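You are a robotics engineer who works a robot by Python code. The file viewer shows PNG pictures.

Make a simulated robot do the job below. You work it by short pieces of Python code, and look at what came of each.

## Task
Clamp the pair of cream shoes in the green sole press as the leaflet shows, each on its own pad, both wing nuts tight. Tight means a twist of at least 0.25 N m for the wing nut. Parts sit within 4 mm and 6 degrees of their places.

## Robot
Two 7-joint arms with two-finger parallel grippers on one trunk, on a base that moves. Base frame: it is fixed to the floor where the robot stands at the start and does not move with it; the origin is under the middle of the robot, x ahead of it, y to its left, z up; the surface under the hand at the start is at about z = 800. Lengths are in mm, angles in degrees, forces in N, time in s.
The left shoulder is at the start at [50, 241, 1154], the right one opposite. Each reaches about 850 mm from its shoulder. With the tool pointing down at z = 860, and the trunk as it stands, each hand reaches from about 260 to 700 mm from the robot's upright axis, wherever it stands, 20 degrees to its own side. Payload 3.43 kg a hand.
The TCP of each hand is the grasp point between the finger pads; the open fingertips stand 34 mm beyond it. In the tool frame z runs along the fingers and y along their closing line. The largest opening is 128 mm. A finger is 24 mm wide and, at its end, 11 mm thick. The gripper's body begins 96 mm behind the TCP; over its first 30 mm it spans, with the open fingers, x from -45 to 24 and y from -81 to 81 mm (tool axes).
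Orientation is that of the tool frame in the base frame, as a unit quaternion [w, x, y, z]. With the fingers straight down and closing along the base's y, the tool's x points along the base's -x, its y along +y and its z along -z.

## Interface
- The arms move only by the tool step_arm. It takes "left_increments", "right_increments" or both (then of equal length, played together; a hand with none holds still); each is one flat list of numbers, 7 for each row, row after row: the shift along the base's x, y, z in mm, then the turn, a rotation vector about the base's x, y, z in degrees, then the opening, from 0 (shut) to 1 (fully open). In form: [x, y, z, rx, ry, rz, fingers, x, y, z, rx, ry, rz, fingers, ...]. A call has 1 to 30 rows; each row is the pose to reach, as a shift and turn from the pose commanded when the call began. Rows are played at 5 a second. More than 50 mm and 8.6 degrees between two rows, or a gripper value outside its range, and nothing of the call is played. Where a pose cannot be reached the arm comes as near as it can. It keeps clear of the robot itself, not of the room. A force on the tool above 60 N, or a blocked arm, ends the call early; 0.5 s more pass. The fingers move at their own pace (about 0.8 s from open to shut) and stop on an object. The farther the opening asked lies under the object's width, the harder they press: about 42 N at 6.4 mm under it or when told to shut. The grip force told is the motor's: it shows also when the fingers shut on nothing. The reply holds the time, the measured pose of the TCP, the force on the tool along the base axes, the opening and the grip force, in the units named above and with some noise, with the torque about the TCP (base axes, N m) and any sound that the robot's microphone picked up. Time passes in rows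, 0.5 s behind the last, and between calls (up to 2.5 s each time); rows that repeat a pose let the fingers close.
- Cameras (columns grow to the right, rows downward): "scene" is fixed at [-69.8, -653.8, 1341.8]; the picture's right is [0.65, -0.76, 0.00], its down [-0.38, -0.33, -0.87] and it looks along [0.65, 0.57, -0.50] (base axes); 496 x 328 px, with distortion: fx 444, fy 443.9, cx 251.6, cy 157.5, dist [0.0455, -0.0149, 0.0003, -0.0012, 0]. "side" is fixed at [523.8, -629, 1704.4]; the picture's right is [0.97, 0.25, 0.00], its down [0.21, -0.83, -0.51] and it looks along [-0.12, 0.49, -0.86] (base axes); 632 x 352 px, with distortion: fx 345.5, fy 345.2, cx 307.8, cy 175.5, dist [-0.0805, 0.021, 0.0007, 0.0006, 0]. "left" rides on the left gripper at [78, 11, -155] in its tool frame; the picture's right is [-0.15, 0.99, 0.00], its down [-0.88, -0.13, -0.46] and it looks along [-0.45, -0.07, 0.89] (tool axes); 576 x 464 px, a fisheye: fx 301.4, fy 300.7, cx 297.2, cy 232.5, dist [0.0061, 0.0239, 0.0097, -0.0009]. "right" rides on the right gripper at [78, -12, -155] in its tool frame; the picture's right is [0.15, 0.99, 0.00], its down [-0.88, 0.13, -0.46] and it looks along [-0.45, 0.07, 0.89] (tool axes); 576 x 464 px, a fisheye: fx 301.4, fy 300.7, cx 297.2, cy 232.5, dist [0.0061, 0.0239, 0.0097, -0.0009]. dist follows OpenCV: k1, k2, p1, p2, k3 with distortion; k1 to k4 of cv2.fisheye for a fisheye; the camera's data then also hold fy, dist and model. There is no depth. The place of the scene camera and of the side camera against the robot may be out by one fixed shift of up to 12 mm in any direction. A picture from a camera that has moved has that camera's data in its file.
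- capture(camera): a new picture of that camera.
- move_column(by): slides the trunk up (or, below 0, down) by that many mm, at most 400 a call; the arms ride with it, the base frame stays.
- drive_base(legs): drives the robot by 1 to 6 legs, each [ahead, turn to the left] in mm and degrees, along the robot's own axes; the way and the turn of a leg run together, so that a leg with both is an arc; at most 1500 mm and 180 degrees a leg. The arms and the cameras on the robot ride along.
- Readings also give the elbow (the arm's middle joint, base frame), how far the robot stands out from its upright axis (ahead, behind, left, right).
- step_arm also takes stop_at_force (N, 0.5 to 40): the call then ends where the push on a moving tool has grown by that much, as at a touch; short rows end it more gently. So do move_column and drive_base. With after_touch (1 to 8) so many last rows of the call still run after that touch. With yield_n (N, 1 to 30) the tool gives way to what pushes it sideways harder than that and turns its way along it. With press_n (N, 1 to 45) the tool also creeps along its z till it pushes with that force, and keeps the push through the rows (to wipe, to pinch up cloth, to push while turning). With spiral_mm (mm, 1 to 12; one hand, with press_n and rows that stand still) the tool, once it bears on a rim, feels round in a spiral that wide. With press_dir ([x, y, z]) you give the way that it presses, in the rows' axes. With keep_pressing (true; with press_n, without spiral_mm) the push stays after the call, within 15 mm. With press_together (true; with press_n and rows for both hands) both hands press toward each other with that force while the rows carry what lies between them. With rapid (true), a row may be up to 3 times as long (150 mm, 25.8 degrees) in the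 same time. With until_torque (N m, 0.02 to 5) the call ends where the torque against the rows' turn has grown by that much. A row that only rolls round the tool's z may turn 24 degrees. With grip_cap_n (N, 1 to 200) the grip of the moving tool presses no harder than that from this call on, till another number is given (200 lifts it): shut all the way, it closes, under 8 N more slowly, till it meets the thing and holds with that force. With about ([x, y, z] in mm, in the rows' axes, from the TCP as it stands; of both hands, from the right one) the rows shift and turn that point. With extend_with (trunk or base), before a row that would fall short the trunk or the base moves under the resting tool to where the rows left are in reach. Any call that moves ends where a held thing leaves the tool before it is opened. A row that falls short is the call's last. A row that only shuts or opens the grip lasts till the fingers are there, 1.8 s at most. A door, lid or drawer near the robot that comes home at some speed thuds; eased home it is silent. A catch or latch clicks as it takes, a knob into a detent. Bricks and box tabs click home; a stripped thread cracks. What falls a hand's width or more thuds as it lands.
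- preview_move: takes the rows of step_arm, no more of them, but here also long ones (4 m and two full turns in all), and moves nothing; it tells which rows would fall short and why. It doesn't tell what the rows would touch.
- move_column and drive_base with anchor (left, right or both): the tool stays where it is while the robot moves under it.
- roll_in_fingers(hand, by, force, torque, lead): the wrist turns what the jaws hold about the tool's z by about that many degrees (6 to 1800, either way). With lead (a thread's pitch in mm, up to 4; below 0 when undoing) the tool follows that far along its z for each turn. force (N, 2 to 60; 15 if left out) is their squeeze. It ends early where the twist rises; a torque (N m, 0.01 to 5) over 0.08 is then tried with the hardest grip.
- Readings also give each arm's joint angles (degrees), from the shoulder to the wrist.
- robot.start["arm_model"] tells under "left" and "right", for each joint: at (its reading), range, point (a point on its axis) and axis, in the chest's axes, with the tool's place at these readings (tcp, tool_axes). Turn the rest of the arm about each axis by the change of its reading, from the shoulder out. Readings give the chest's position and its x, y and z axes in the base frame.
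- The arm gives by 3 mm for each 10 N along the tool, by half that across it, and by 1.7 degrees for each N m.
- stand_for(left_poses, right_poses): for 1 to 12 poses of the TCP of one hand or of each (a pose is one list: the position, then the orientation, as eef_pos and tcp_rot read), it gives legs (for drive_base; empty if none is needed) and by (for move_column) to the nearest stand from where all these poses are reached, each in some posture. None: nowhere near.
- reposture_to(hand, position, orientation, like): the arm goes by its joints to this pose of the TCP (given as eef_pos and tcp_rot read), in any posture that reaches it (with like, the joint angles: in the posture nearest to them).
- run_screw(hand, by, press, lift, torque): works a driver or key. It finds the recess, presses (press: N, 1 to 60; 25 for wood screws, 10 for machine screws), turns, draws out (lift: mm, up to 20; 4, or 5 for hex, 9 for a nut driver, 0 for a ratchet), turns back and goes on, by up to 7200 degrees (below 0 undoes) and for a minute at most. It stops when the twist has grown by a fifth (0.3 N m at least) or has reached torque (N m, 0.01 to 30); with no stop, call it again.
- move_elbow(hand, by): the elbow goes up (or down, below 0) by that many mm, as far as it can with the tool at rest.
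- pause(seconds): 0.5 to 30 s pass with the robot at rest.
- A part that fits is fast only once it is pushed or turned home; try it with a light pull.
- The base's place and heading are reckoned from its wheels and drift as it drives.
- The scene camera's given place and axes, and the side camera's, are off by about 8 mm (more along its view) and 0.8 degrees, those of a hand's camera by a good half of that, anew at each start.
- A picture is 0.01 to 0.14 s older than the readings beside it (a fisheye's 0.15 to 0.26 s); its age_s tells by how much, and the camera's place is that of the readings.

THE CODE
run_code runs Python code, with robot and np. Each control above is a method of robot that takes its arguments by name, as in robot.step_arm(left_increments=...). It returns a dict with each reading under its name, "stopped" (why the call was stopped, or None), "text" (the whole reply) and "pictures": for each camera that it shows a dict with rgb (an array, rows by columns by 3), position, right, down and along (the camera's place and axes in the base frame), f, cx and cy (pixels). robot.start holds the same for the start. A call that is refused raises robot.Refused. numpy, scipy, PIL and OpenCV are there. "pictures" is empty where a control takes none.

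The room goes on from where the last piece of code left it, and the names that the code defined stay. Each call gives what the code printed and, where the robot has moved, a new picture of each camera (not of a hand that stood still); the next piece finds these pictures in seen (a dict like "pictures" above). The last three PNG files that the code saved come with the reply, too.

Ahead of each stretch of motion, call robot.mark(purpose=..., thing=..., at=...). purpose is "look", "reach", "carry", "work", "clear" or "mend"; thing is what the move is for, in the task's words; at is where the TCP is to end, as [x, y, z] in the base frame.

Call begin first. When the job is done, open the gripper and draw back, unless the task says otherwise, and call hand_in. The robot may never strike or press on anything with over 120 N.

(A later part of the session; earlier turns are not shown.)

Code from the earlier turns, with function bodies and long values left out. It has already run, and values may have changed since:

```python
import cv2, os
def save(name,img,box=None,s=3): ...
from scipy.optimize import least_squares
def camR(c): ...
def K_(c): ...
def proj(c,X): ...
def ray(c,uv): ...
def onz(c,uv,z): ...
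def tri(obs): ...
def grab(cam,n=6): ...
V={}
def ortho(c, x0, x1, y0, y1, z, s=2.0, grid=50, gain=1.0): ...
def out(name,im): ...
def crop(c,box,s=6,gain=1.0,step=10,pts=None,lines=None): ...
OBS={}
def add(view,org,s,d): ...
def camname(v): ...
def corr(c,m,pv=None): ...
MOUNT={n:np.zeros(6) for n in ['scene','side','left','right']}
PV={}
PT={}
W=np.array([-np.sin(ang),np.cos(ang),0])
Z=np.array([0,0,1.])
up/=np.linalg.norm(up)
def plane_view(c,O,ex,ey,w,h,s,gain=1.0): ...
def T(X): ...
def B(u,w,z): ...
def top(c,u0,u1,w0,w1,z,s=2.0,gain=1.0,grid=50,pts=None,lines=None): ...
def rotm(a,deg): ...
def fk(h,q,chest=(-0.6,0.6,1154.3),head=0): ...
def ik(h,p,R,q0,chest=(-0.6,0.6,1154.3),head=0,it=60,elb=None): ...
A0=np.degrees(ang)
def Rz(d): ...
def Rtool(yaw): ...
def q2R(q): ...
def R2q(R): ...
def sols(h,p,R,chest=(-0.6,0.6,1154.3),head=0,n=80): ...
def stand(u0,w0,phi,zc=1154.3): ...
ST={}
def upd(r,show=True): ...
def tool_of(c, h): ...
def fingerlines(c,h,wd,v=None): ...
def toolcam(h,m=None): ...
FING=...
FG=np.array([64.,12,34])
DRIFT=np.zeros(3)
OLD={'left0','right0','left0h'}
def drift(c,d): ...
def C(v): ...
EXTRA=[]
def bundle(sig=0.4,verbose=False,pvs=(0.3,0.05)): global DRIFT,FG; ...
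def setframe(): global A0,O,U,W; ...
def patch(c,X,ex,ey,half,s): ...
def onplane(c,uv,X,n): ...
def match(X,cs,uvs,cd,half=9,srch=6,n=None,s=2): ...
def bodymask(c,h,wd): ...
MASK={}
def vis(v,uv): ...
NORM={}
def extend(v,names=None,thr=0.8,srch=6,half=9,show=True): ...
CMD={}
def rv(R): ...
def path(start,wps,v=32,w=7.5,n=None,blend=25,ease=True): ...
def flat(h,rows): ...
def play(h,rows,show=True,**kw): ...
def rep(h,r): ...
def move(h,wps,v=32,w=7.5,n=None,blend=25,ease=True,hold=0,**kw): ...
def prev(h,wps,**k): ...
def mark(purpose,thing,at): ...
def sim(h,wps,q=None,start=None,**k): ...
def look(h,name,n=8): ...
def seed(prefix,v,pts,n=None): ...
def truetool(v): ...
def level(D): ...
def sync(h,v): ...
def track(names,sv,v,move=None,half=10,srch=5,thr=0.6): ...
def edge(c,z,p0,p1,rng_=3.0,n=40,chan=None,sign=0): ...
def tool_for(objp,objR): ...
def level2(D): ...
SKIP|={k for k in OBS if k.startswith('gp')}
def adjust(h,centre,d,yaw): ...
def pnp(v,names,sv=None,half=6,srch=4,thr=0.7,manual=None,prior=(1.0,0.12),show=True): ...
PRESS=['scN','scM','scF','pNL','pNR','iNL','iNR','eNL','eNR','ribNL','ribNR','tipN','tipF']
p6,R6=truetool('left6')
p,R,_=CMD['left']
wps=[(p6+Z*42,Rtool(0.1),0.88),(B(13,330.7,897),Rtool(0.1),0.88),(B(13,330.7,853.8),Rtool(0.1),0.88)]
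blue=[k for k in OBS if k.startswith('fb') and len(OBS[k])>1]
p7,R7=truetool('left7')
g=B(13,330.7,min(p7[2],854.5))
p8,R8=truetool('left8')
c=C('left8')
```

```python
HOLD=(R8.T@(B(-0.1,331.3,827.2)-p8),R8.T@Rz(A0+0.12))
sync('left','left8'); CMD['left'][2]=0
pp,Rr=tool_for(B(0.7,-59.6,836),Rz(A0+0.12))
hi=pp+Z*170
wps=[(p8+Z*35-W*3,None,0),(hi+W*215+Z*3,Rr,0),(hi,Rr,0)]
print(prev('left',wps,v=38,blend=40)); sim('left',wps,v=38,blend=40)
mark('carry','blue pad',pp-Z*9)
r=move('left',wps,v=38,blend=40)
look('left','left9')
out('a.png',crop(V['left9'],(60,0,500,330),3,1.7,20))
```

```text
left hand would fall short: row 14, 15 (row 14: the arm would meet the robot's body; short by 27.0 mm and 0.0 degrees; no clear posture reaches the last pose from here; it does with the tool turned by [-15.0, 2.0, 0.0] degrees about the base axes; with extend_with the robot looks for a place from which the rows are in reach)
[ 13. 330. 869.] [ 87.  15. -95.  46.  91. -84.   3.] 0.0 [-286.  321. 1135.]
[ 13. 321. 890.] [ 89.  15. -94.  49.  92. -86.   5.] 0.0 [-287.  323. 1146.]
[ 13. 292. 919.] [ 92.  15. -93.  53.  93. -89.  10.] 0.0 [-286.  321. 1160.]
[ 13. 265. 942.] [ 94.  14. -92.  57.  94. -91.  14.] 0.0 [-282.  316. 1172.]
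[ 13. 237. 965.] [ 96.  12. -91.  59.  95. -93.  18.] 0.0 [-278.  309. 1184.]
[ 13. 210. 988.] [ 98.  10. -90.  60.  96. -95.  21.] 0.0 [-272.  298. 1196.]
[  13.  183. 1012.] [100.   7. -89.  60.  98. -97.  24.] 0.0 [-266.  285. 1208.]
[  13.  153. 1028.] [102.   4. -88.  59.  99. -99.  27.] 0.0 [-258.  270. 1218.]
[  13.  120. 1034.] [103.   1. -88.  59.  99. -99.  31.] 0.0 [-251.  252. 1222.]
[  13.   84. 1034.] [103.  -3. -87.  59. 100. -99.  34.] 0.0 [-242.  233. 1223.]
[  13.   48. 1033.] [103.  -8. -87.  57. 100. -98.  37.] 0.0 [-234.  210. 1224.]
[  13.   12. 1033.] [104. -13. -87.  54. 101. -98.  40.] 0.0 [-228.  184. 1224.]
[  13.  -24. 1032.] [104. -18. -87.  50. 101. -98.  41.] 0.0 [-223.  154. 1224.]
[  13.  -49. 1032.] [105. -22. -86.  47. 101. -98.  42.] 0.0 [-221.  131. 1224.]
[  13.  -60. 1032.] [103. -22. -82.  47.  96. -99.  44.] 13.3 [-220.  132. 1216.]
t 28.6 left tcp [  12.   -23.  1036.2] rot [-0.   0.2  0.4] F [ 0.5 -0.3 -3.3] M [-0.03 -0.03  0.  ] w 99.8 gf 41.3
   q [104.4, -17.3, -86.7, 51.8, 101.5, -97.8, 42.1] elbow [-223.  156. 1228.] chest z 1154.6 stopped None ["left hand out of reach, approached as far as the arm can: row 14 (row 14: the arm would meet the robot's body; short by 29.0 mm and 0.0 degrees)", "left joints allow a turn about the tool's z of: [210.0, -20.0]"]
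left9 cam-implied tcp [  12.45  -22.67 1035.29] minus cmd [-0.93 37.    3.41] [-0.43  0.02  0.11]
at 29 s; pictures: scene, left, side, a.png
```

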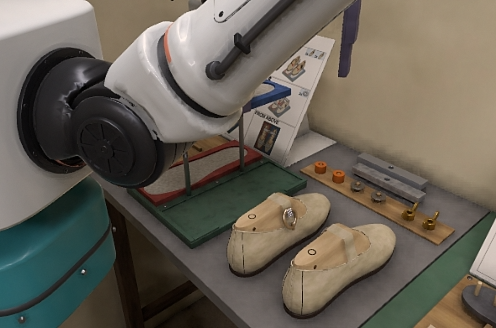

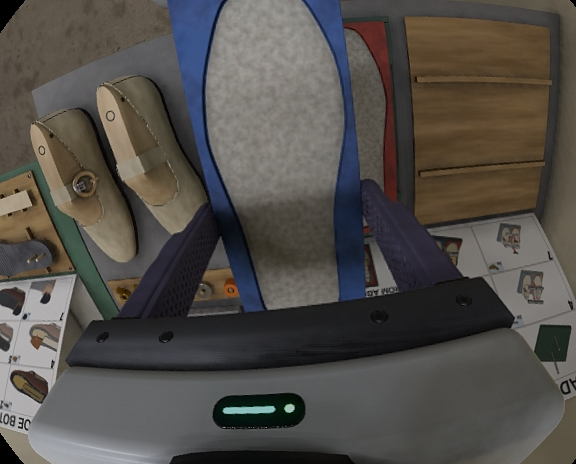

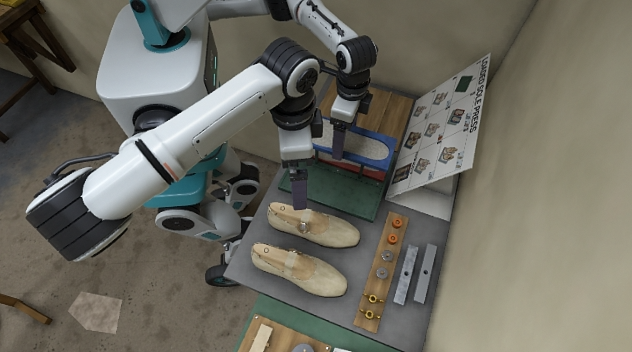

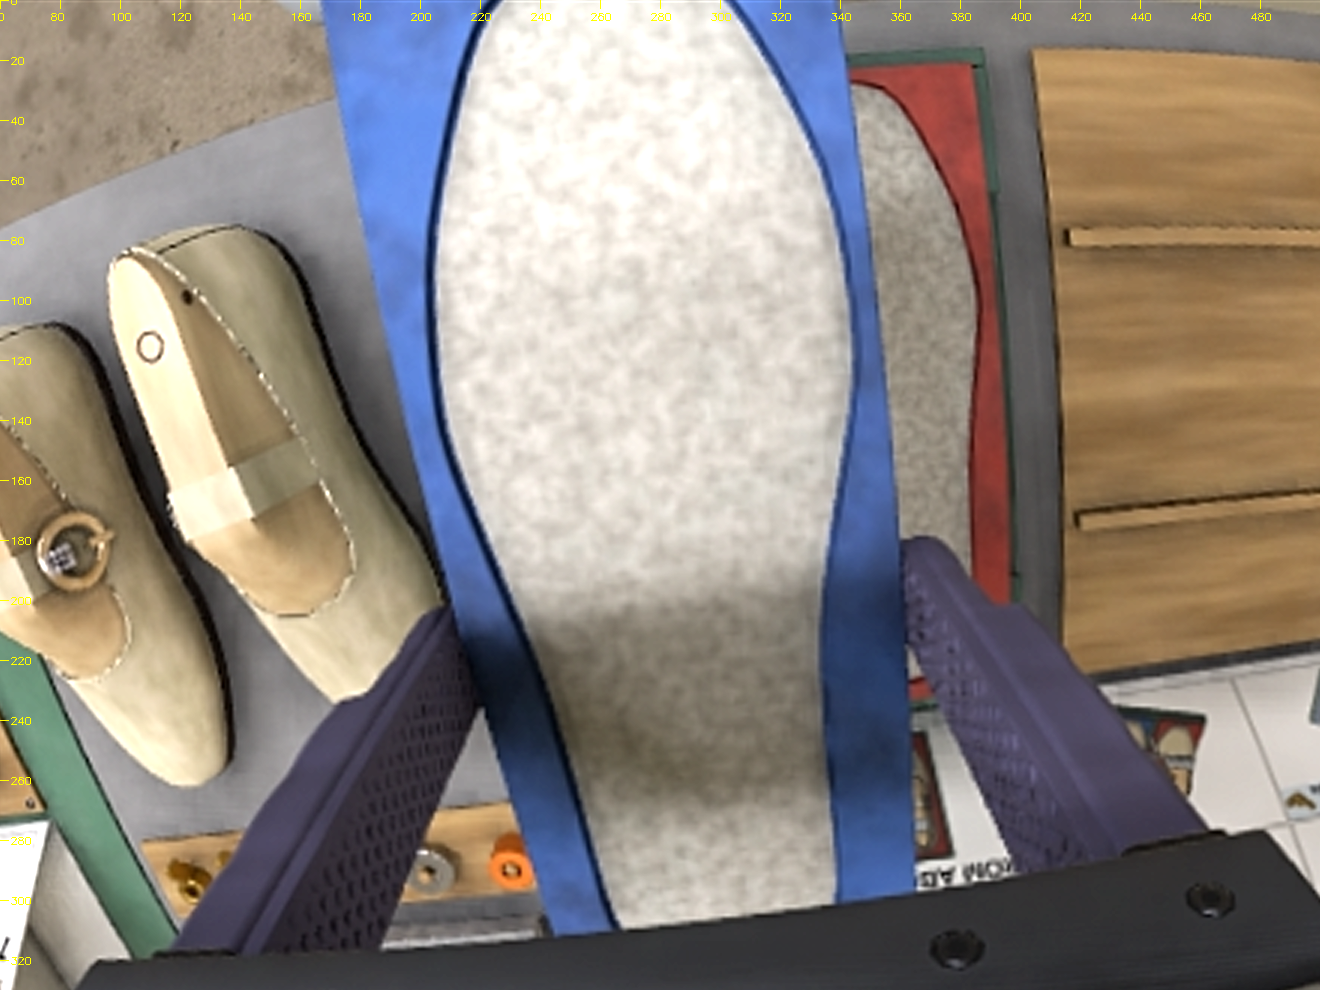

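```python
V['right2']=grab('right',10); MASK['right2']=MASK['right1']
mark('carry','blue pad',pp-Z*9)
r=upd(robot.drive_base(legs=[[20,-6]]))
for h in ['left','right']:
    CMD[h][0]=np.array(ST[h+'_eef_pos']); CMD[h][1]=q2R(ST[h+'_tcp_rot'])
rep('left',r); rep('right',r)
look('left','left10'); look('right','right3',10)
out('a.png',crop(V['right3'],(140,0,576,340),3,1.0,20,pts=proj(C('right3'),np.array([PT[k] for k in PT if k[:2] not in('fr','fb','gp')]))))
```

```text
clock: 29.6
left_eef_pos: [496.6, -140.3, 1035.0]
left_tcp_rot: [-0.001, 0.119, 0.993, 0.0]
left_force: [-0.5, 0.2, -3.5]
left_moment: [0.02, -0.03, -0.01]
left_gripper_width: 99.8
left_gripper_force: 42.2
left_joint angles: [104.4, -17.3, -86.7, 51.8, 101.6, -97.8, 42.1]
left_elbow: [313.9, 94.5, 1226.0]
right_eef_pos: [410.9, -331.9, 1160.9]
right_tcp_rot: [0.0, -0.126, 0.992, -0.001]
right_force: [-0.5, 0.1, -0.2]
right_moment: [0.01, -0.01, 0.0]
right_gripper_width: 127.8
right_gripper_force: 0.0
right_joint angles: [-0.1, 130.3, 28.2, 114.0, -42.4, 93.7, -143.8]
right_elbow: [210.1, -553.6, 1363.5]
trunk travel left (down, up): [-326.0, 75.0]
robot x, y, heading: [26.6, -116.6, 14.5]
stands out: [501.0, 280.0, 305.0, 546.0]
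chest position: [27.1, -114.9, 1154.3]
chest axes: [[0.9681, 0.2505, 0.0], [-0.2505, 0.9681, -0.0002], [-0.0001, 0.0002, 1.0]]
t 29.6 left tcp [  36.1  -63.5 1035. ] rot [-0.   0.1 -5.7] F [-0.5  0.1 -3.5] M [ 0.02 -0.03 -0.01] w 99.8 gf 42.2
   q [104.4, -17.3, -86.7, 51.8, 101.6, -97.8, 42.1] elbow [-177.  144. 1226.] chest z 1154.3 stopped None []
t 29.6 right tcp [ -22.3 -265.1 1160.9] rot [-0.1 -0.  22.4] F [-0.5  0.  -0.2] M [ 0.01 -0.01  0.  ] w 127.8 gf 0.0
   q [-0.1, 130.3, 28.2, 114.0, -42.4, 93.7, -143.8] elbow [-190. -513. 1364.] chest z 1154.3 stopped None []
left10 cam-implied tcp [  36.57  -62.84 1034.67] minus cmd [ 0.51  0.67 -0.33] [ 0.09  0.11 -0.08]
right3 cam-implied tcp [ -23.26 -264.53 1159.59] minus cmd [-1.01  0.62 -1.31] [0.23 0.11 0.13]
at 30 s; pictures: scene, right, left, side, a.png
```

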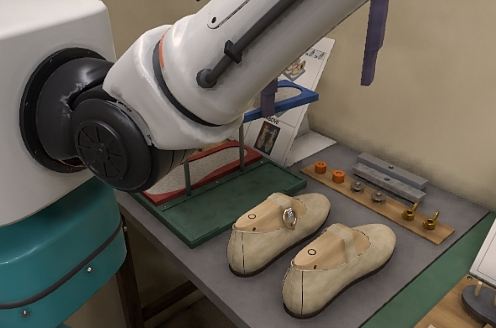

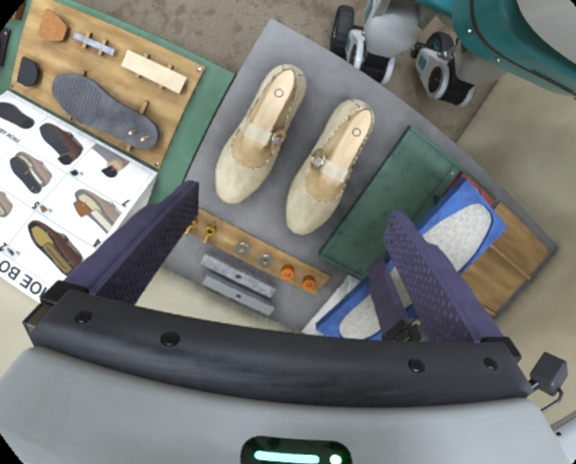

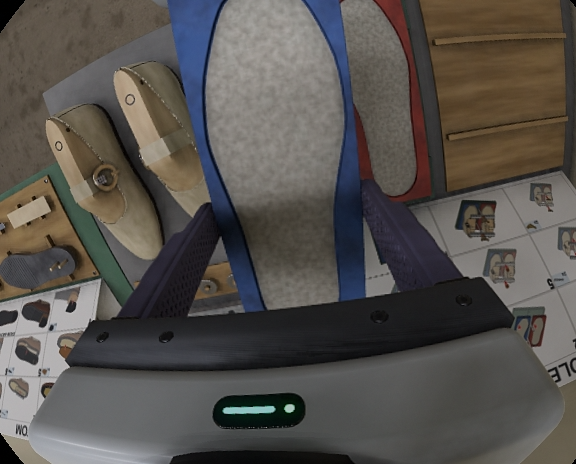

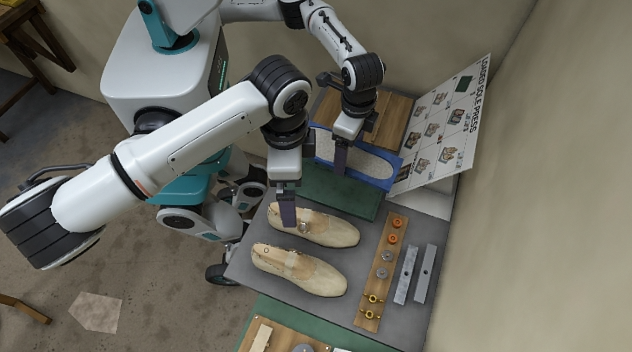

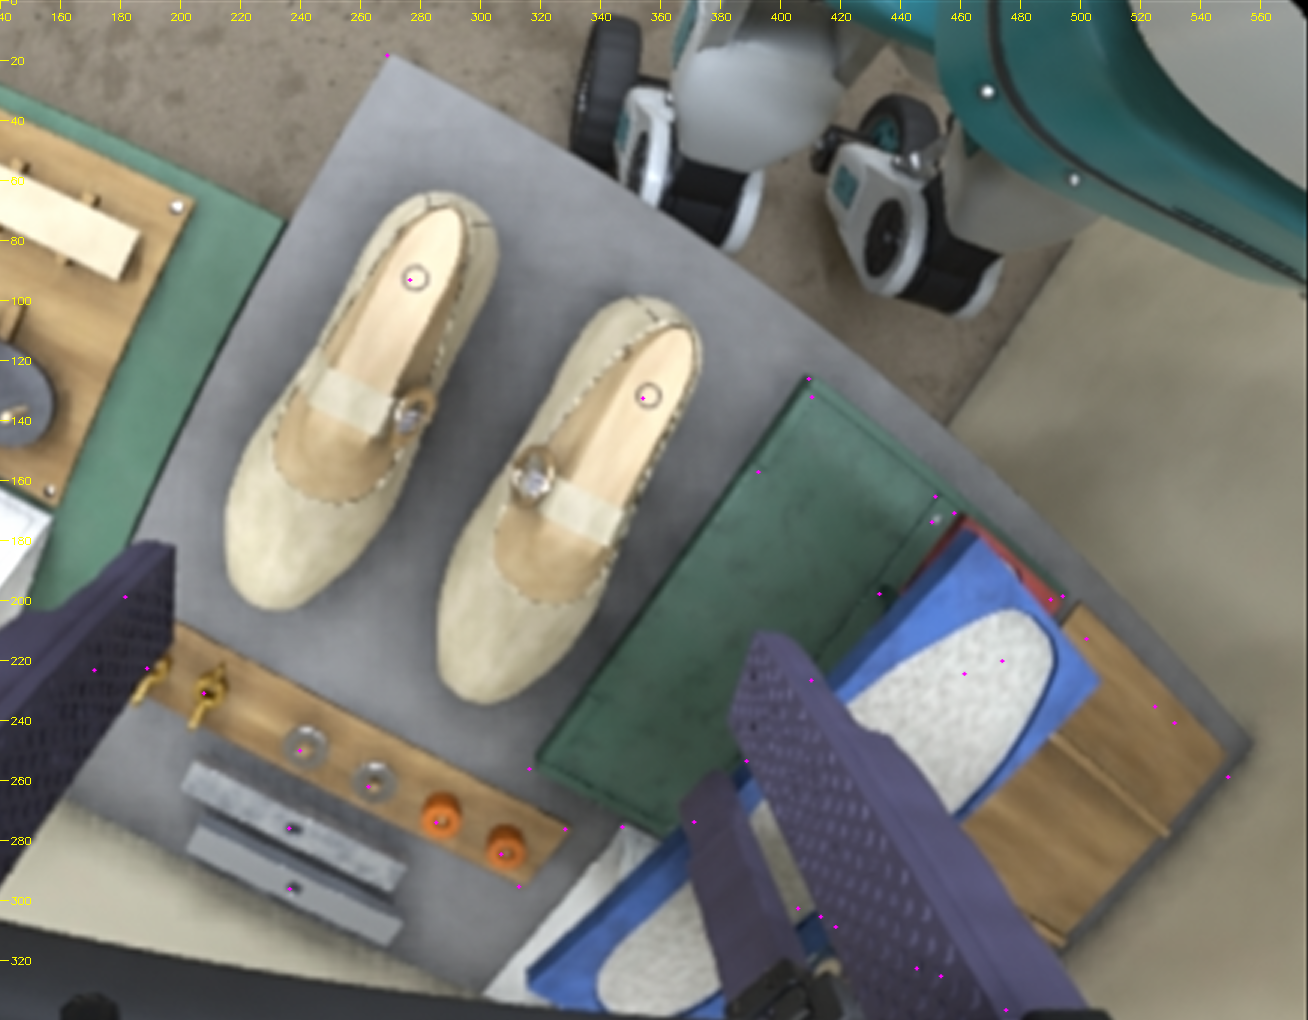

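```python
EPOCH={v:(0 if (v in OLD or camname(v) in('scene','side')) else 1) for v in V}
EPOCH['left10']=2; EPOCH['right3']=2
DR={0:DRIFT.copy(),1:np.zeros(3)}
def ep(v): return 0 if camname(v) in('scene','side') else EPOCH.get(v,2)
def C(v):
    c=corr(V[v],MOUNT[camname(v)],PV.get(v))
    return drift(c,DR[ep(v)]) if ep(v) in DR else c
def bundle(sig=0.4,verbose=False,pvs=(0.8,0.1)):
    global FG
    names=[k for k in OBS if len(OBS[k])>=2]
    views=sorted({v for k in names for v in OBS[k]})
    hv=[v for v in views if camname(v) in('left','right')]
    cn=list(MOUNT)
    X0=np.array([PT[k] if k in PT else tri([(C(v),uv) for v,uv in OBS[k].items()])[0] for k in names])
    idx={v:[i for i,k in enumerate(names) if v in OBS[k]] for v in views}
    uvs={v:np.array([OBS[names[i]][v] for i in idx[v]]) for v in views}
    def unpack(p):
        M={n:p[6*i:6*i+6] for i,n in enumerate(cn)}
        Q={v:p[33+6*i:39+6*i] for i,v in enumerate(hv)}
        return M,p[24:27],{0:p[27:30],1:p[30:33]},Q,p[33+6*len(hv):].reshape(-1,3)
    def f(p):
        M,fg,d,Q,X=unpack(p); r=[]
        for v in views:
            c=corr(V[v],M[camname(v)],Q.get(v))
            if ep(v) in d: c=drift(c,d[ep(v)])
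            e=((proj(c,X[idx[v]])-uvs[v])/sig).ravel()
            r.append(np.sign(e)*np.sqrt(2*2.25*(np.sqrt(1+e*e/2.25)-1)))
        for n in cn:
            s=np.array([8,8,12,.6,.6,.6]) if n in('scene','side') else np.array([3,3,4,.35,.35,.35])
            r.append(M[n]/s)
        for h in FING:
            Xf=[(a*fg[1],b*fg[0],fg[2]) for (a,b),_ in FING[h]]
            r.append(((proj(toolcam(h,M[h]),Xf)-np.array([q for _,q in FING[h]]))/0.7).ravel())
        r.append((fg-[64,12,34])/[0.7,0.5,0.5]); r.append(d[0]/[8,8,1.5]); r.append(d[1]/[2,2,0.4])
        for v in hv: r.append(Q[v]/np.array([pvs[0]]*3+[pvs[1]]*3))
        D=dict(zip(names,X))
        for ex in EXTRA: r.append(np.array(ex(D),float).ravel())
        return np.concatenate(r)
    p0=np.concatenate([MOUNT[n] for n in cn]+[FG,DR[0],DR[1]]+[PV.get(v,np.zeros(6)) for v in hv]+[X0.ravel()])
    s=least_squares(f,p0,method='trf',x_scale='jac',max_nfev=20)
    M,FG,d,Q,X=unpack(s.x); MOUNT.update(M); PV.update(Q); PT.update(dict(zip(names,X))); DR.update(d)
    cov=np.linalg.pinv(s.jac.T@s.jac); sd=np.sqrt(np.diag(cov)); Ms,_,ds,Qs,Xs=unpack(sd)
    print('cost',round(s.cost,1),'dof',len(s.fun)-len(p0),'FG',np.round(FG,1),'drift',np.round(DR[0],2),np.round(DR[1],2),np.round(ds[1],2))
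    for n in cn[2:]: print(n,np.round(M[n],2),np.round(Ms[n],2))
    setframe()
    for i,k in enumerate(names):
        e={v:np.round(proj(C(v),X[i])[0]-uv,1).tolist() for v,uv in OBS[k].items()}
        bad={v:x for v,x in e.items() if np.hypot(*x)>1.5}
        if verbose or bad: print(k,np.round(T(X[i]),1),np.round(Xs[i],1),len(e),bad)
SKIP|=set(blue)|{k for k in OBS if k[:2]=='fb'}|{'bNR','bNL','bFR','bFL'}
stat=['ring1','ring2','or1','or2','wa1','wa2','nu1','nu2','bh1','bh2','stNL','stFL','stNR','tNR','pNR']
for v in ['right2','right3']: extend(v,stat,thr=0.8)
for v in ['left9','left10']: extend(v,['ring1','ring2','tNR'],thr=0.75,half=8)
# leaflet and rack features shared by the left views
nl=np.cross(W,up); nl=nl if nl[2]>0 else -nl
def seedpx(prefix,v,uvs,X0,n=Z):
    ks=[]
    for i,uv in enumerate(uvs):
        k=f'{prefix}{i}'; OBS[k]={v:tuple(map(float,uv))}; PT[k]=onplane(C(v),uv,X0,n); ks.append(k)
        if n is not Z: NORM[k]=n
    return ks
ks=seedpx('rk','left9',[(416,79),(419,173),(405,17)],B(0,0,812))+seedpx('lf','left9',[(508,236),(532,287),(553,345),(497,254)],PT['lfBR'],nl)
ks+=seedpx('ot','left9',[(20,203),(55,245)],B(0,0,800))
for v in ['left10','left4','left7']: extend(v,ks[:3] if v!='left10' else ks,thr=0.8,half=12)
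bundle()
for v in ['left10','right3']: print(v,np.round(T(truetool(v)[0]),1),np.round(Rz(-A0)@rv(truetool(v)[1]@Rtool(0).T),2),np.round(PV[v],2))
for k in PRESS: print(k,np.round(T(PT[k]),1))
```

```text
right2 10 {'ring1': [-0.3, 2.7], 'ring2': [-0.2, 2.6], 'or2': [-0.3, 2.9], 'wa1': [0.6, 3.4], 'wa2': [-0.2, 2.9], 'bh1': [1.0, 3.1], 'bh2': [0.4, 2.6], 'stNL': [-0.4, 3.4], 'stFL': [0.1, 3.1], 'pNR': [2.4, 2.1]}
right3 10 {'ring1': [-2.1, 2.0], 'ring2': [-1.8, 2.0], 'or2': [-2.3, 3.3], 'wa1': [-1.8, 3.2], 'nu1': [-1.2, 2.6], 'bh1': [-1.0, 3.4], 'stNL': [-2.6, 3.2], 'stFL': [-2.0, 2.7], 'tNR': [-2.3, 1.0], 'pNR': [-1.6, -1.0]}
left9 3 {'ring1': [0.7, -0.4], 'ring2': [0.5, -1.2], 'tNR': [-0.2, -2.5]}
left10 3 {'ring1': [-2.1, 1.9], 'ring2': [-1.8, 2.8], 'tNR': [-1.1, 4.2]}
left10 4 {'rk0': [-2.9, 1.1], 'rk1': [-2.7, 1.4], 'lf0': [5.1, 2.7], 'ot1': [-5.8, 4.8]}
left4 1 {'rk0': [-0.6, 1.0]}
left7 0 {}
cost 105.5 dof 448 FG [64.5 11.5 33.9] drift [-4.07 -0.64  0.37] [-1.82  0.24  0.12] [0.85 0.99 0.1 ]
left [ 4.87  1.49 -3.17 -0.3   0.48  0.42] [0.46 0.51 1.67 0.1  0.1  0.1 ]
right [ 3.65 -0.35  7.7   0.51 -0.32 -0.48] [0.5  0.54 1.61 0.12 0.11 0.1 ]
frame [467.93 -70.91   0.  ] -7.846
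left10 [  38.4  -64.1 1034.8] [ 0.05  0.25 -5.91] [ 0.09  0.11 -0.15  0.02 -0.02 -0.  ]
right3 [ -21.5 -265.8 1159.5] [ 0.13  0.04 22.43] [-0.2   0.14  0.19 -0.01 -0.01  0.02]
scN [-124.4   -0.   817.6]
scM [  0.4   0.1 817.6]
scF [124.1  -0.  817.6]
pNL [-145.7  118.8  817.1]
pNR [-144.9 -118.8  816.9]
iNL [-138.4  112.1  817. ]
iNR [-137.7 -111.   817. ]
eNL [-85.3 111.7 817. ]
eNR [ -84.5 -111.4  817. ]
ribNL [-137.9    9.3  817. ]
ribNR [-138.    -8.6  817. ]
tipN [-68.8   0.8 932. ]
tipF [ 68.5   0.7 974.1]
at 30 s; pictures: none, as the robot has not moved
```

```python
print(PV['right1'],PV['right2'])
def go(h,wps,**k):
    pk={a:k[a] for a in('v','w','n','blend','ease') if a in k}
    t=prev(h,wps,**pk)
    if 'every row is in reach' not in t: print('NOT MOVED:',t); return None
    return move(h,wps,**k)
sync('left','left10'); CMD['left'][2]=0
pp,Rr=tool_for(B(0.6,-60.8,835),Rz(A0+0.12))
r=go('left',[(pp+Z*158-W*1.5,Rr,0),(pp+Z*30-W*1.0,Rr,0),(pp,Rr,0)],v=26,w=3,blend=10)
look('left','left11')
out('a.png',crop(V['left11'],(60,0,500,330),3,1.7,20,pts=proj(C('left11'),np.array([PT[k] for k in PRESS]))))
```

```text
[ 0.73291356  0.3247751  -0.059245   -0.0110485   0.00788879 -0.06030603] [-0.69907593 -0.26102023 -0.20107419  0.07036831 -0.07430221 -0.00119116]
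t 32.3 left tcp [ 13.2 -61.8 862.2] rot [0.5 0.  0.1] F [-0.4  0.2 -3.5] M [-0.03 -0.06  0.04] w 99.8 gf 42.3
   q [87.9, -12.4, -98.7, 66.2, 91.1, -82.0, 56.3] elbow [-169.  172. 1140.] chest z 1156.1 stopped None ["left joints allow a turn about the tool's z of: [220.0, -110.0]"]
left11 cam-implied tcp [ 14.42 -61.97 861.71] minus cmd [ 1.14 -1.1   0.83] [ 0.12 -0.14 -0.16]
at 32 s; pictures: scene, left, side, a.png
```

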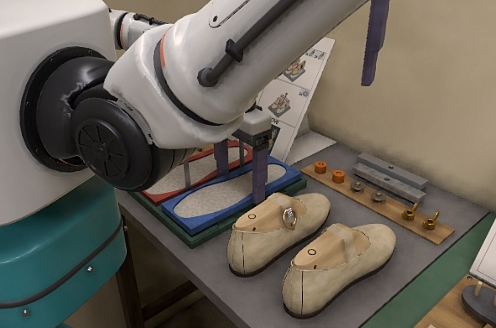

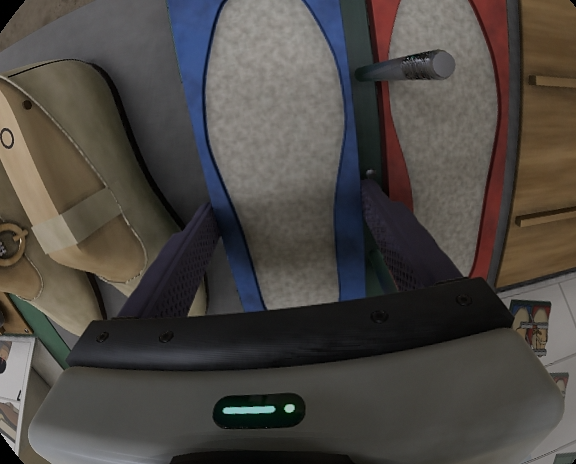

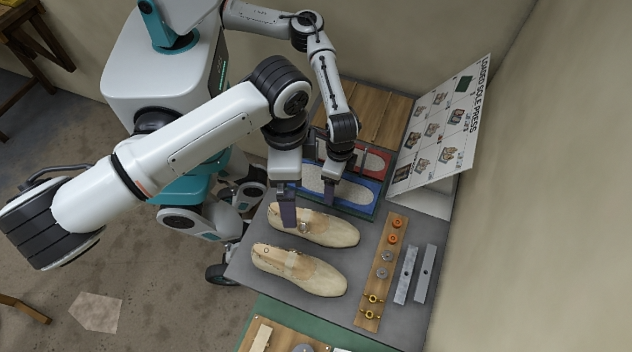

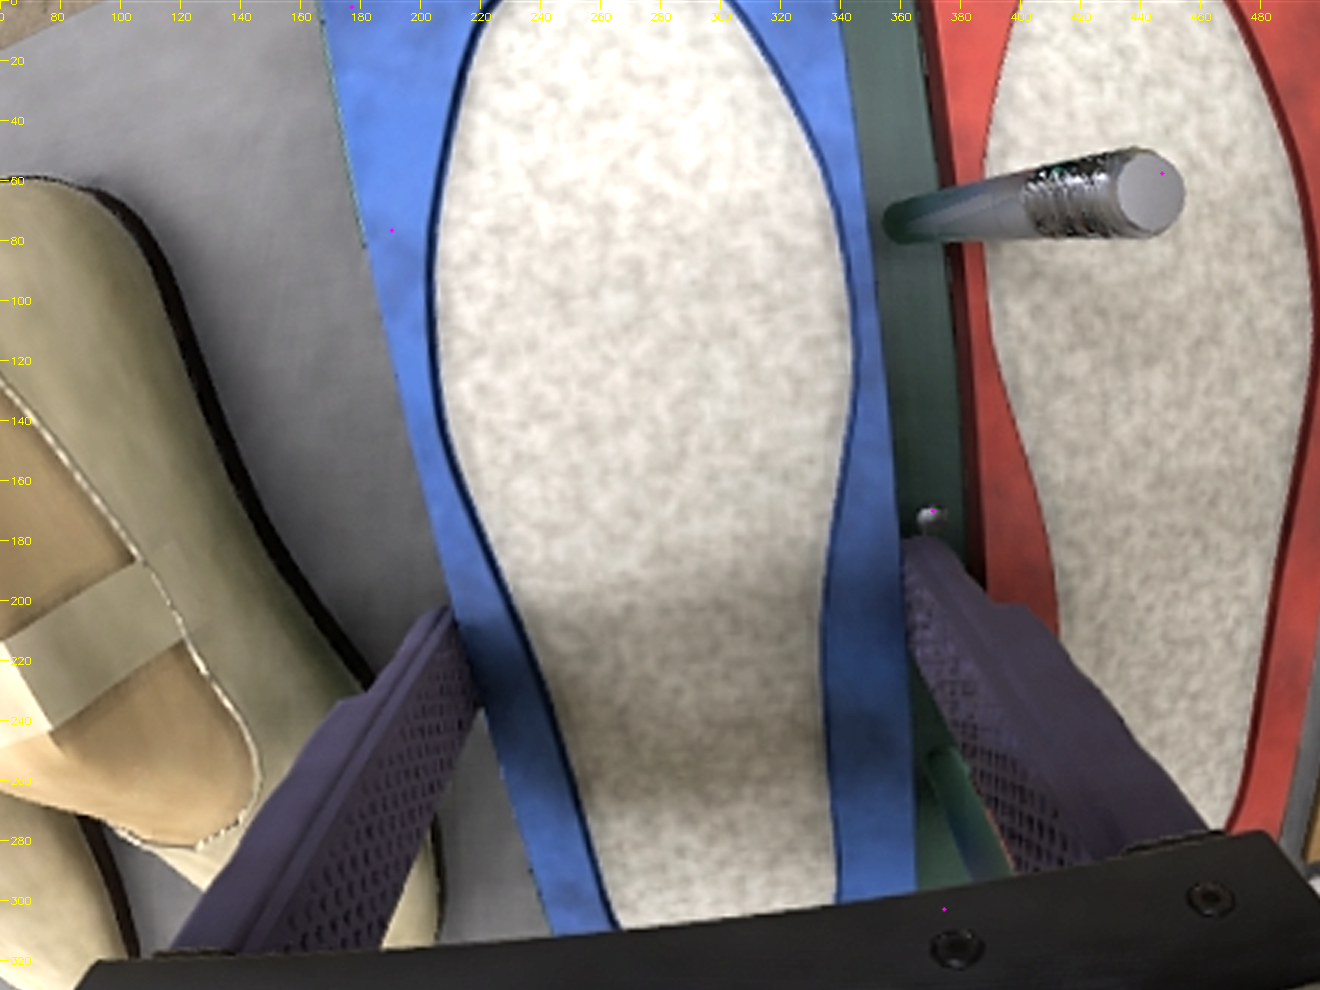

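```python
m={'tipN':(60+1150.5/3,192/3),'scM':(60+931/3,517/3)}
obs=pnp('left11',['rk0','rk1','ring1'],half=7,manual=m)
p11,R11=truetool('left11'); Rm=R11@R8.T; tm=p11-Rm@p8
res=track(blue,'left3','left11',move=(Rm,tm)); print({k:v[1] for k,v in res.items()})
print('pad centre',T(p11+R11@HOLD[0]),rv(R11@HOLD[1]@Rz(-A0)))
zt=T(p11+R11@HOLD[0])[2]; c=C('left11')
print('blue L',edge(c,zt,(-110,-11),(-5,-11),chan=(-1,0,1),sign=-1),edge(c,zt,(50,-11),(100,-11),chan=(-1,0,1),sign=-1),'R',edge(c,zt,(-110,-111),(-5,-111),chan=(-1,0,1),sign=1),edge(c,zt,(50,-111),(100,-111),chan=(-1,0,1),sign=1))
print('red L',edge(c,827.3,(-90,110.3),(70,110.3),chan=(1,-1,0),sign=-1),'red R',edge(c,827.3,(-110,10.5),(-5,10.5),1.5,chan=(1,1,1),sign=1))
out('a.png',top(c,-130,110,-150,130,817,4.5,1.9))
out('b.png',crop(c,(340,30,470,200),7,2.0,pts=proj(c,np.array([PT[k] for k in ['scM','tipN','baseN']]))))
```

```text
left11 tcp [ 12.51 -61.29 862.56] rot [ 0.29 -0.01 -0.  ] pv [ 1.12 -1.52 -1.64 -0.04 -0.23 -0.09] {'tipN': [0.4, -0.2], 'scM': [-0.2, 0.2], 'rk0': [-1.1, 0.0]}
{'fb2': array([ 2.6 , -0.65]), 'fb3': array([ 2.64, -0.63]), 'fb4': array([ 2.58, -0.66]), 'fb5': array([ 2.68, -0.66]), 'fb6': array([ 2.59, -0.75]), 'fb7': array([ 2.73, -0.64]), 'fb8': array([ 2.87, -0.68]), 'fb11': array([ 2.81, -0.85])}
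pad centre [ -0.10287716 -61.24412116 836.64871384] [-0.15286693 -0.1298073  -0.06559369]
blue L ([-110.0, -11.38], [-5.0, -11.5], 0.03) ([50.0, -11.53], [100.0, -11.57], 0.11) R ([-110.0, -110.85], [-5.0, -111.05], 0.04) ([50.0, -111.11], [100.0, -111.42], 0.07)
red L ([-90.0, 109.68], [70.0, 109.5], 0.03) red R ([-110.0, 10.34], [-5.0, 10.06], 0.03)
at 32 s; pictures: a.png, b.png
```

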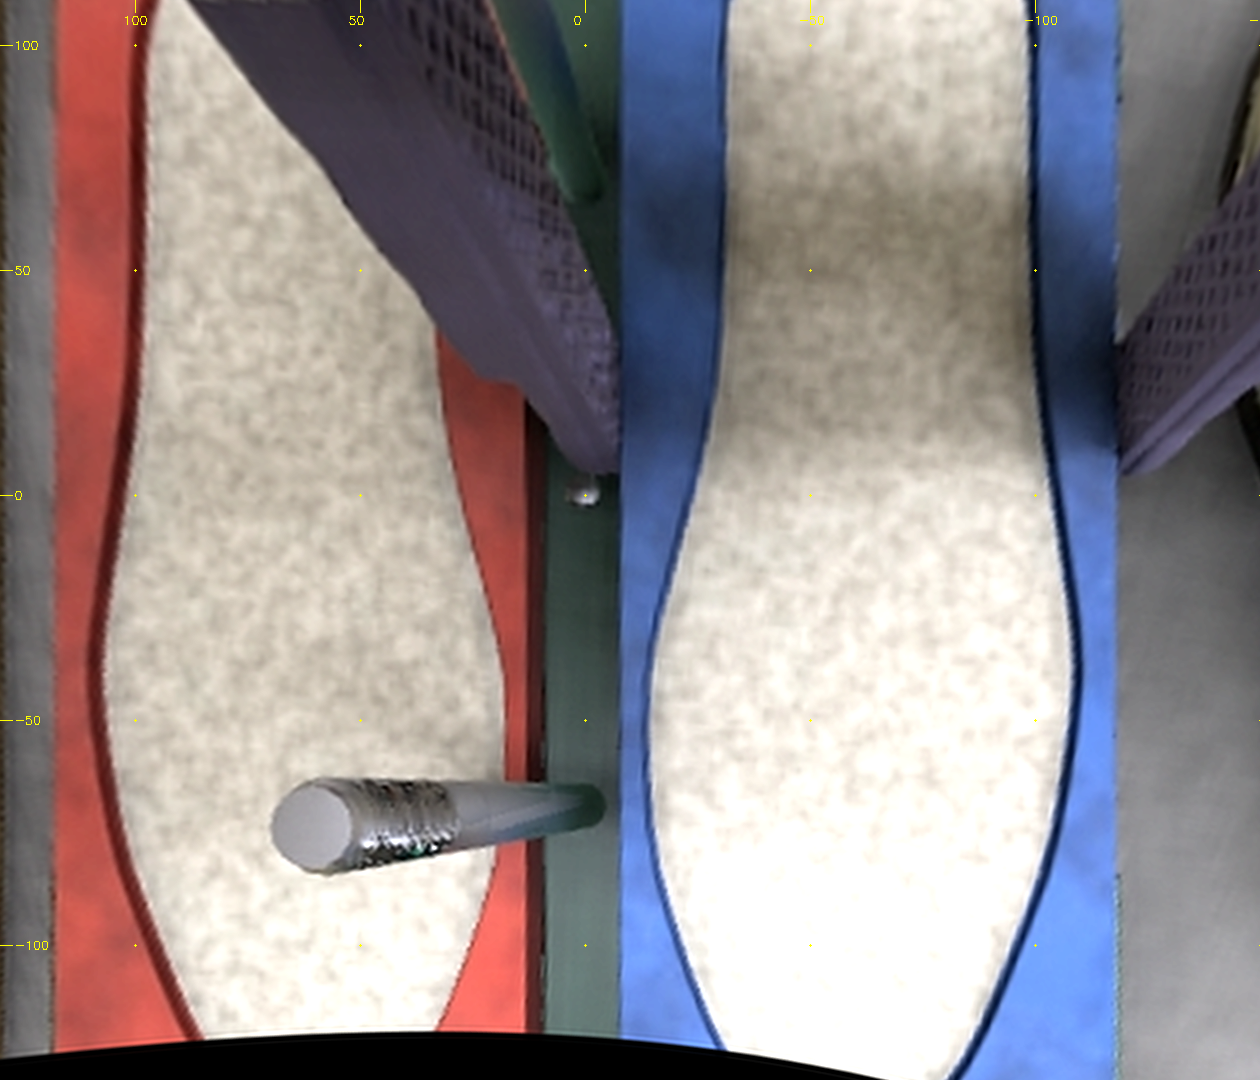

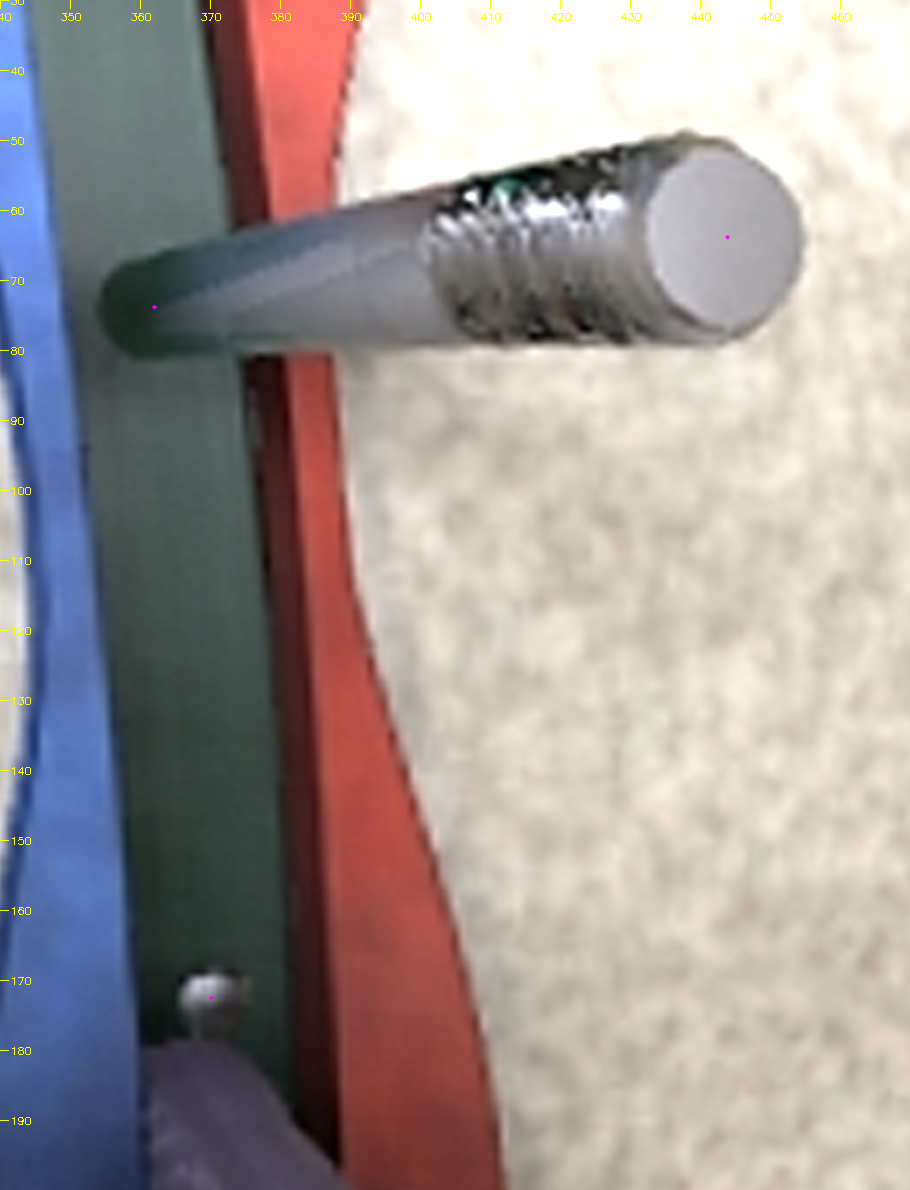

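```python
def imshift(a,b,box):
    x0,y0,x1,y1=box; g=lambda v: cv2.GaussianBlur(np.log(V[v]['rgb'].astype(np.float32).mean(2)+10),(0,0),0.8)
    A=g(a); Bm=g(b); A=A-cv2.GaussianBlur(A,(0,0),5); Bm=Bm-cv2.GaussianBlur(Bm,(0,0),5)
    m=cv2.matchTemplate(Bm[y0-8:y1+8,x0-8:x1+8],A[y0:y1,x0:x1],cv2.TM_CCOEFF_NORMED); j,i=np.unravel_index(m.argmax(),m.shape)
    if min(i,j)==0 or max(i,j)==16: return i-8,j-8,m.max()
    return np.round([i-8-(m[j,i+1]-m[j,i-1])/2/(m[j,i+1]-2*m[j,i]+m[j,i-1]),j-8-(m[j+1,i]-m[j-1,i])/2/(m[j+1,i]-2*m[j,i]+m[j-1,i]),m.max()],2)
sh=[imshift('left8','left11',b) for b in [(235,20,305,70),(240,130,320,180),(270,250,330,295)]]; print(sh)
if max(np.abs(s[:2]).max() for s in sh)<1.0:
    p,R=adjust('left',B(0,-61.2,836),(0.7,1.3,0),0.05)
    rows=[(p-Z*d,R,0) for d in (1.5,3.5,5.5,7,8.2,9.4,10.6,11.8,13)]
    r=play('left',rows,stop_at_force=7)
    look('left','left12')
    obs=pnp('left12',['rk0','rk1'],half=7)
    V['scene3']=grab('scene',8)
    out('a.png',crop(V['scene3'],(130,130,320,260),7,1.6))
    out('b.png',crop(V['left12'],(340,30,490,200),7,2.0,pts=proj(C('left12'),np.array([PT[k] for k in ['scM','tipN','baseN']]))))
```

```text
[array([0.  , 0.04, 1.  ]), array([-0.  ,  0.05,  0.99]), array([0.05, 0.03, 0.93])]
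t 34.6 left tcp [ 15.2 -59.8 854.2] rot [0.5 0.  0.1] F [ 0.7  1.  -3.6] M [-0.03 -0.05  0.02] w 99.8 gf 42.4
   q [86.9, -12.3, -99.0, 65.7, 90.4, -81.4, 55.9] elbow [-168.  172. 1136.] chest z 1156.1 stopped stopped in row 9 (left hand): the force on the tool changed by as much as was asked; the commanded pose now lies on the row's line, as far along as the tool got ["left joints allow a turn about the tool's z of: [220.0, -110.0]", "stopped in row 9 (left hand): the force on the tool changed by as much as was asked; the commanded pose now lies on the row's line, as far along as the tool got"]
left12 cam-implied tcp [ 15.85 -60.08 852.35] minus cmd [ 0.68 -0.31 -1.85] [-0.03  0.1  -0.09]
left12 tcp [ 13.52 -60.08 852.12] rot [0.42 0.23 0.06] pv [-0.41 -1.84 -0.84  0.1   0.02 -0.1 ] {'rk0': [-0.0, -0.2]}
at 35 s; pictures: scene, left, side, a.png, b.png
```

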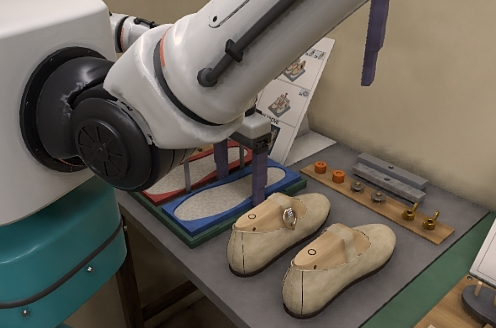

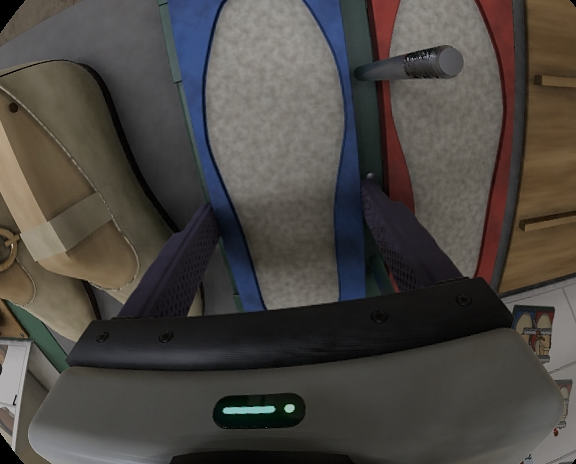

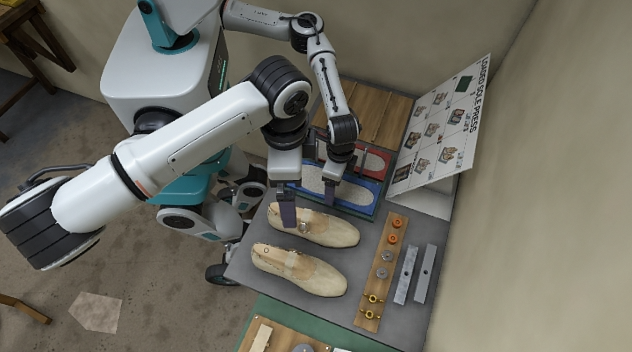

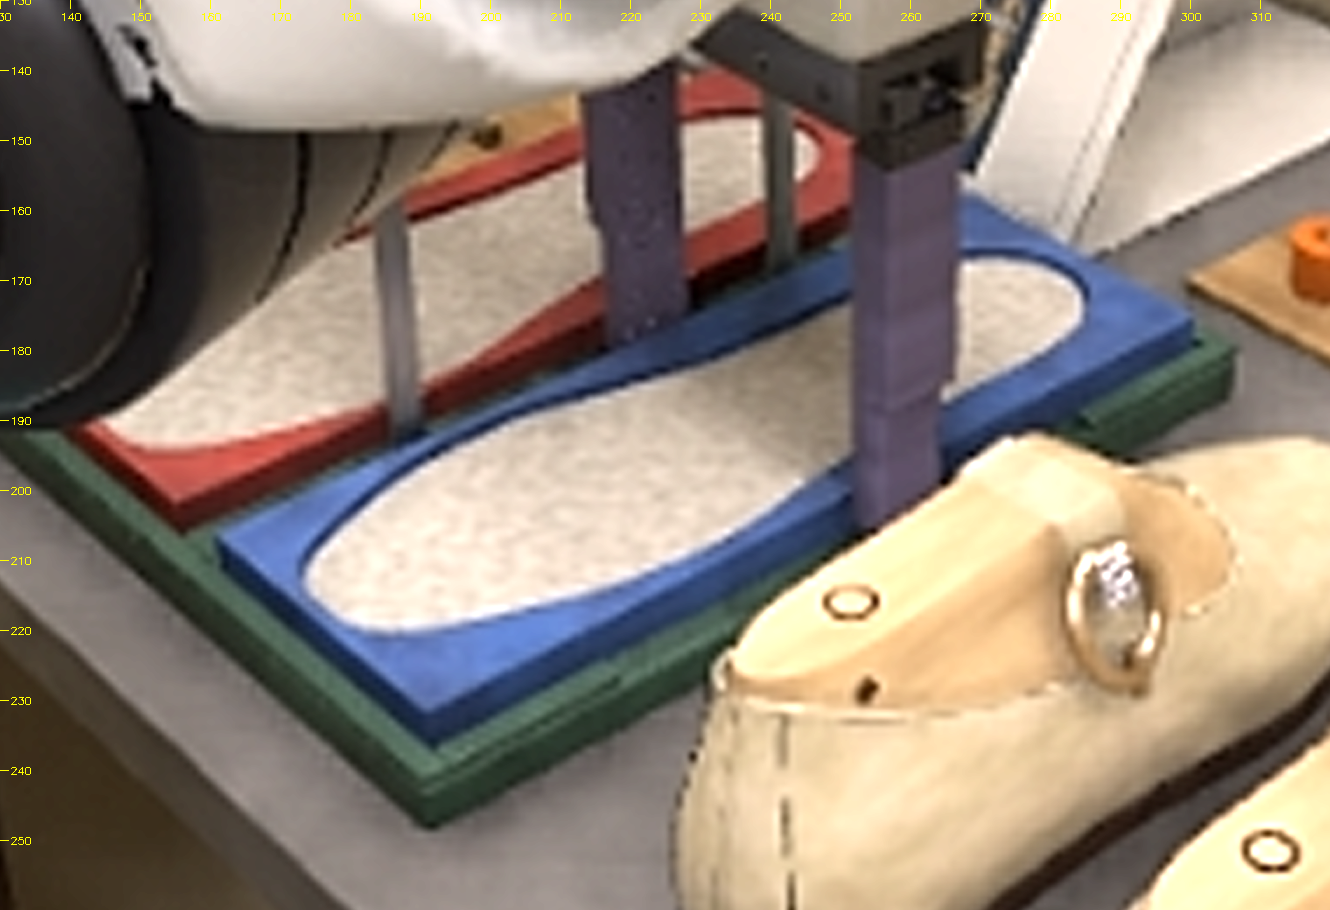

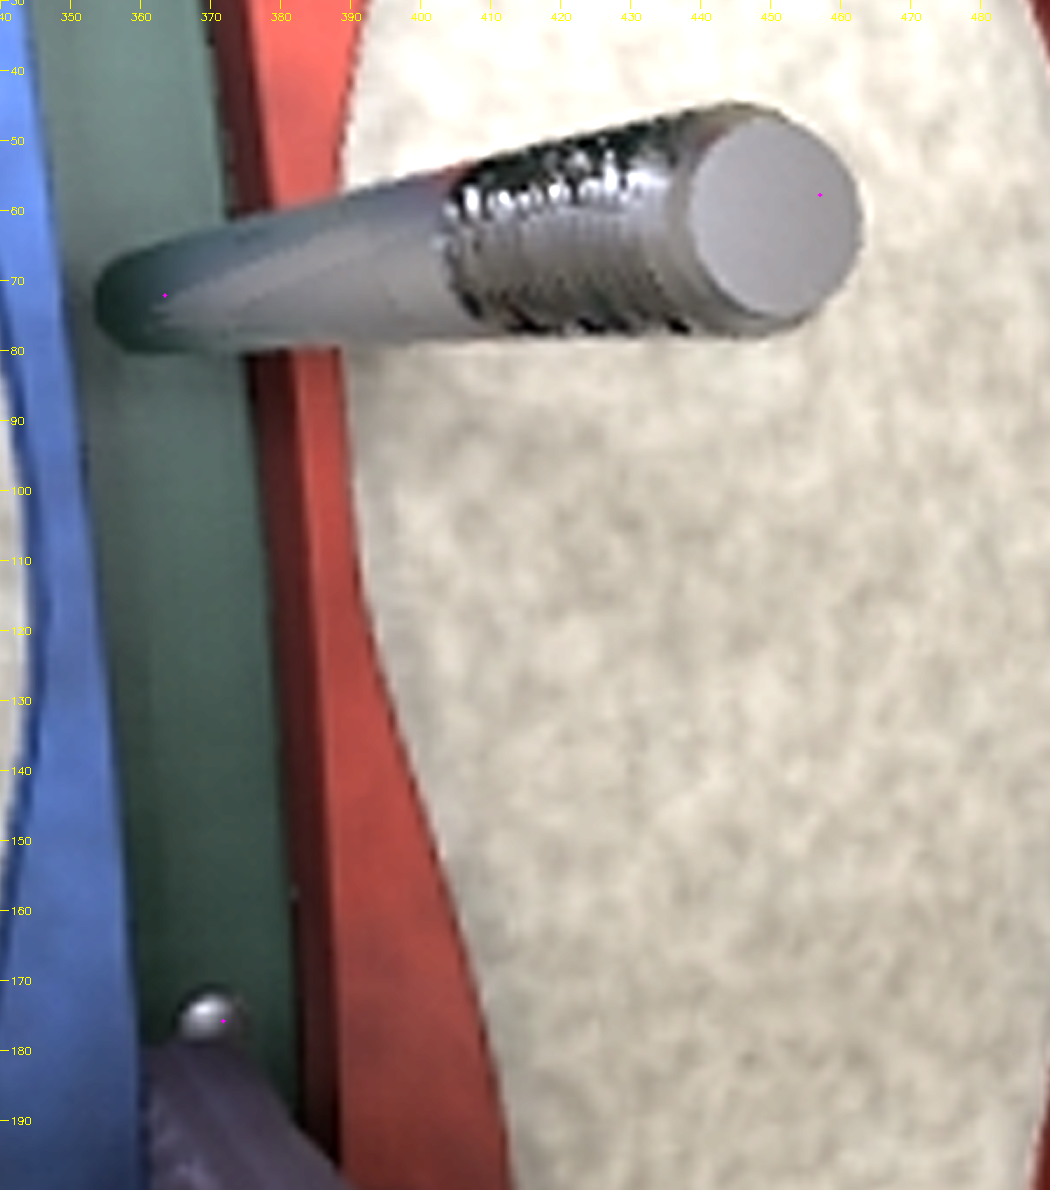

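```python
m={'tipN':(340+775/7,30+217/7),'scM':(340+210/7,30+1019/7)}
obs=pnp('left12',['rk0','rk1'],half=7,manual=m)
p12,R12=truetool('left12'); print('pad centre',T(p12+R12@HOLD[0]),rv(R12@HOLD[1]@Rz(-A0)))
print([imshift('left8','left12',b) for b in [(235,20,305,70),(240,130,320,180)]])
zt=T(p12+R12@HOLD[0])[2]; c=C('left12')
print('blue L',edge(c,zt,(-110,-10),(-5,-10),chan=(-1,0,1),sign=-1),'R',edge(c,zt,(-110,-110),(-5,-110),chan=(-1,0,1),sign=1))
print('red L',edge(c,827.3,(-90,110.3),(70,110.3),chan=(1,-1,0),sign=-1),'red R',edge(c,827.3,(-110,10.5),(-5,10.5),1.5,chan=(1,1,1),sign=1))
for nm,uv,uw in [('blue near right',(130+430/7,130+713/7),(-137,-109.5)),('blue far right',(130+1196/7,130+317/7),(138,-109.5)),('red near right',(130+178/7,130+498/7),(-137.6,10.3))]:
    cs=C('scene3'); print(nm,[np.round(proj(cs,B(*uw,z))[0]-uv,1) for z in (825,827,830)])
```

```text
left12 tcp [ 12.91 -59.   853.62] rot [ 0.23  0.06 -0.  ] pv [ 1.11 -2.47 -2.51 -0.1  -0.15 -0.11] {'tipN': [0.2, -0.3], 'scM': [0.1, 0.5], 'rk0': [-1.4, -0.0]}
pad centre [  0.26814963 -58.97921733 827.71976585] [-0.19893066 -0.05084372 -0.06453588]
[array([-0.02,  0.03,  1.  ]), array([-0.  ,  0.05,  0.99])]
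blue L ([-110.0, -9.07], [-5.0, -9.25], 0.05) R ([-110.0, -108.62], [-5.0, -108.78], 0.06)
red L ([-90.0, 109.81], [70.0, 109.67], 0.03) red R ([-110.0, 10.32], [-5.0, 10.33], 0.08)
blue near right [array([0.1, 1.6]), array([-0. ,  0.7]), array([-0.2, -0.7])]
blue far right [array([0.5, 0.9]), array([0.5, 0.1]), array([ 0.6, -1.1])]
red near right [array([0.2, 2. ]), array([0. , 1.2]), array([-0.1, -0.1])]
at 35 s; pictures: none, as the robot has not moved
```

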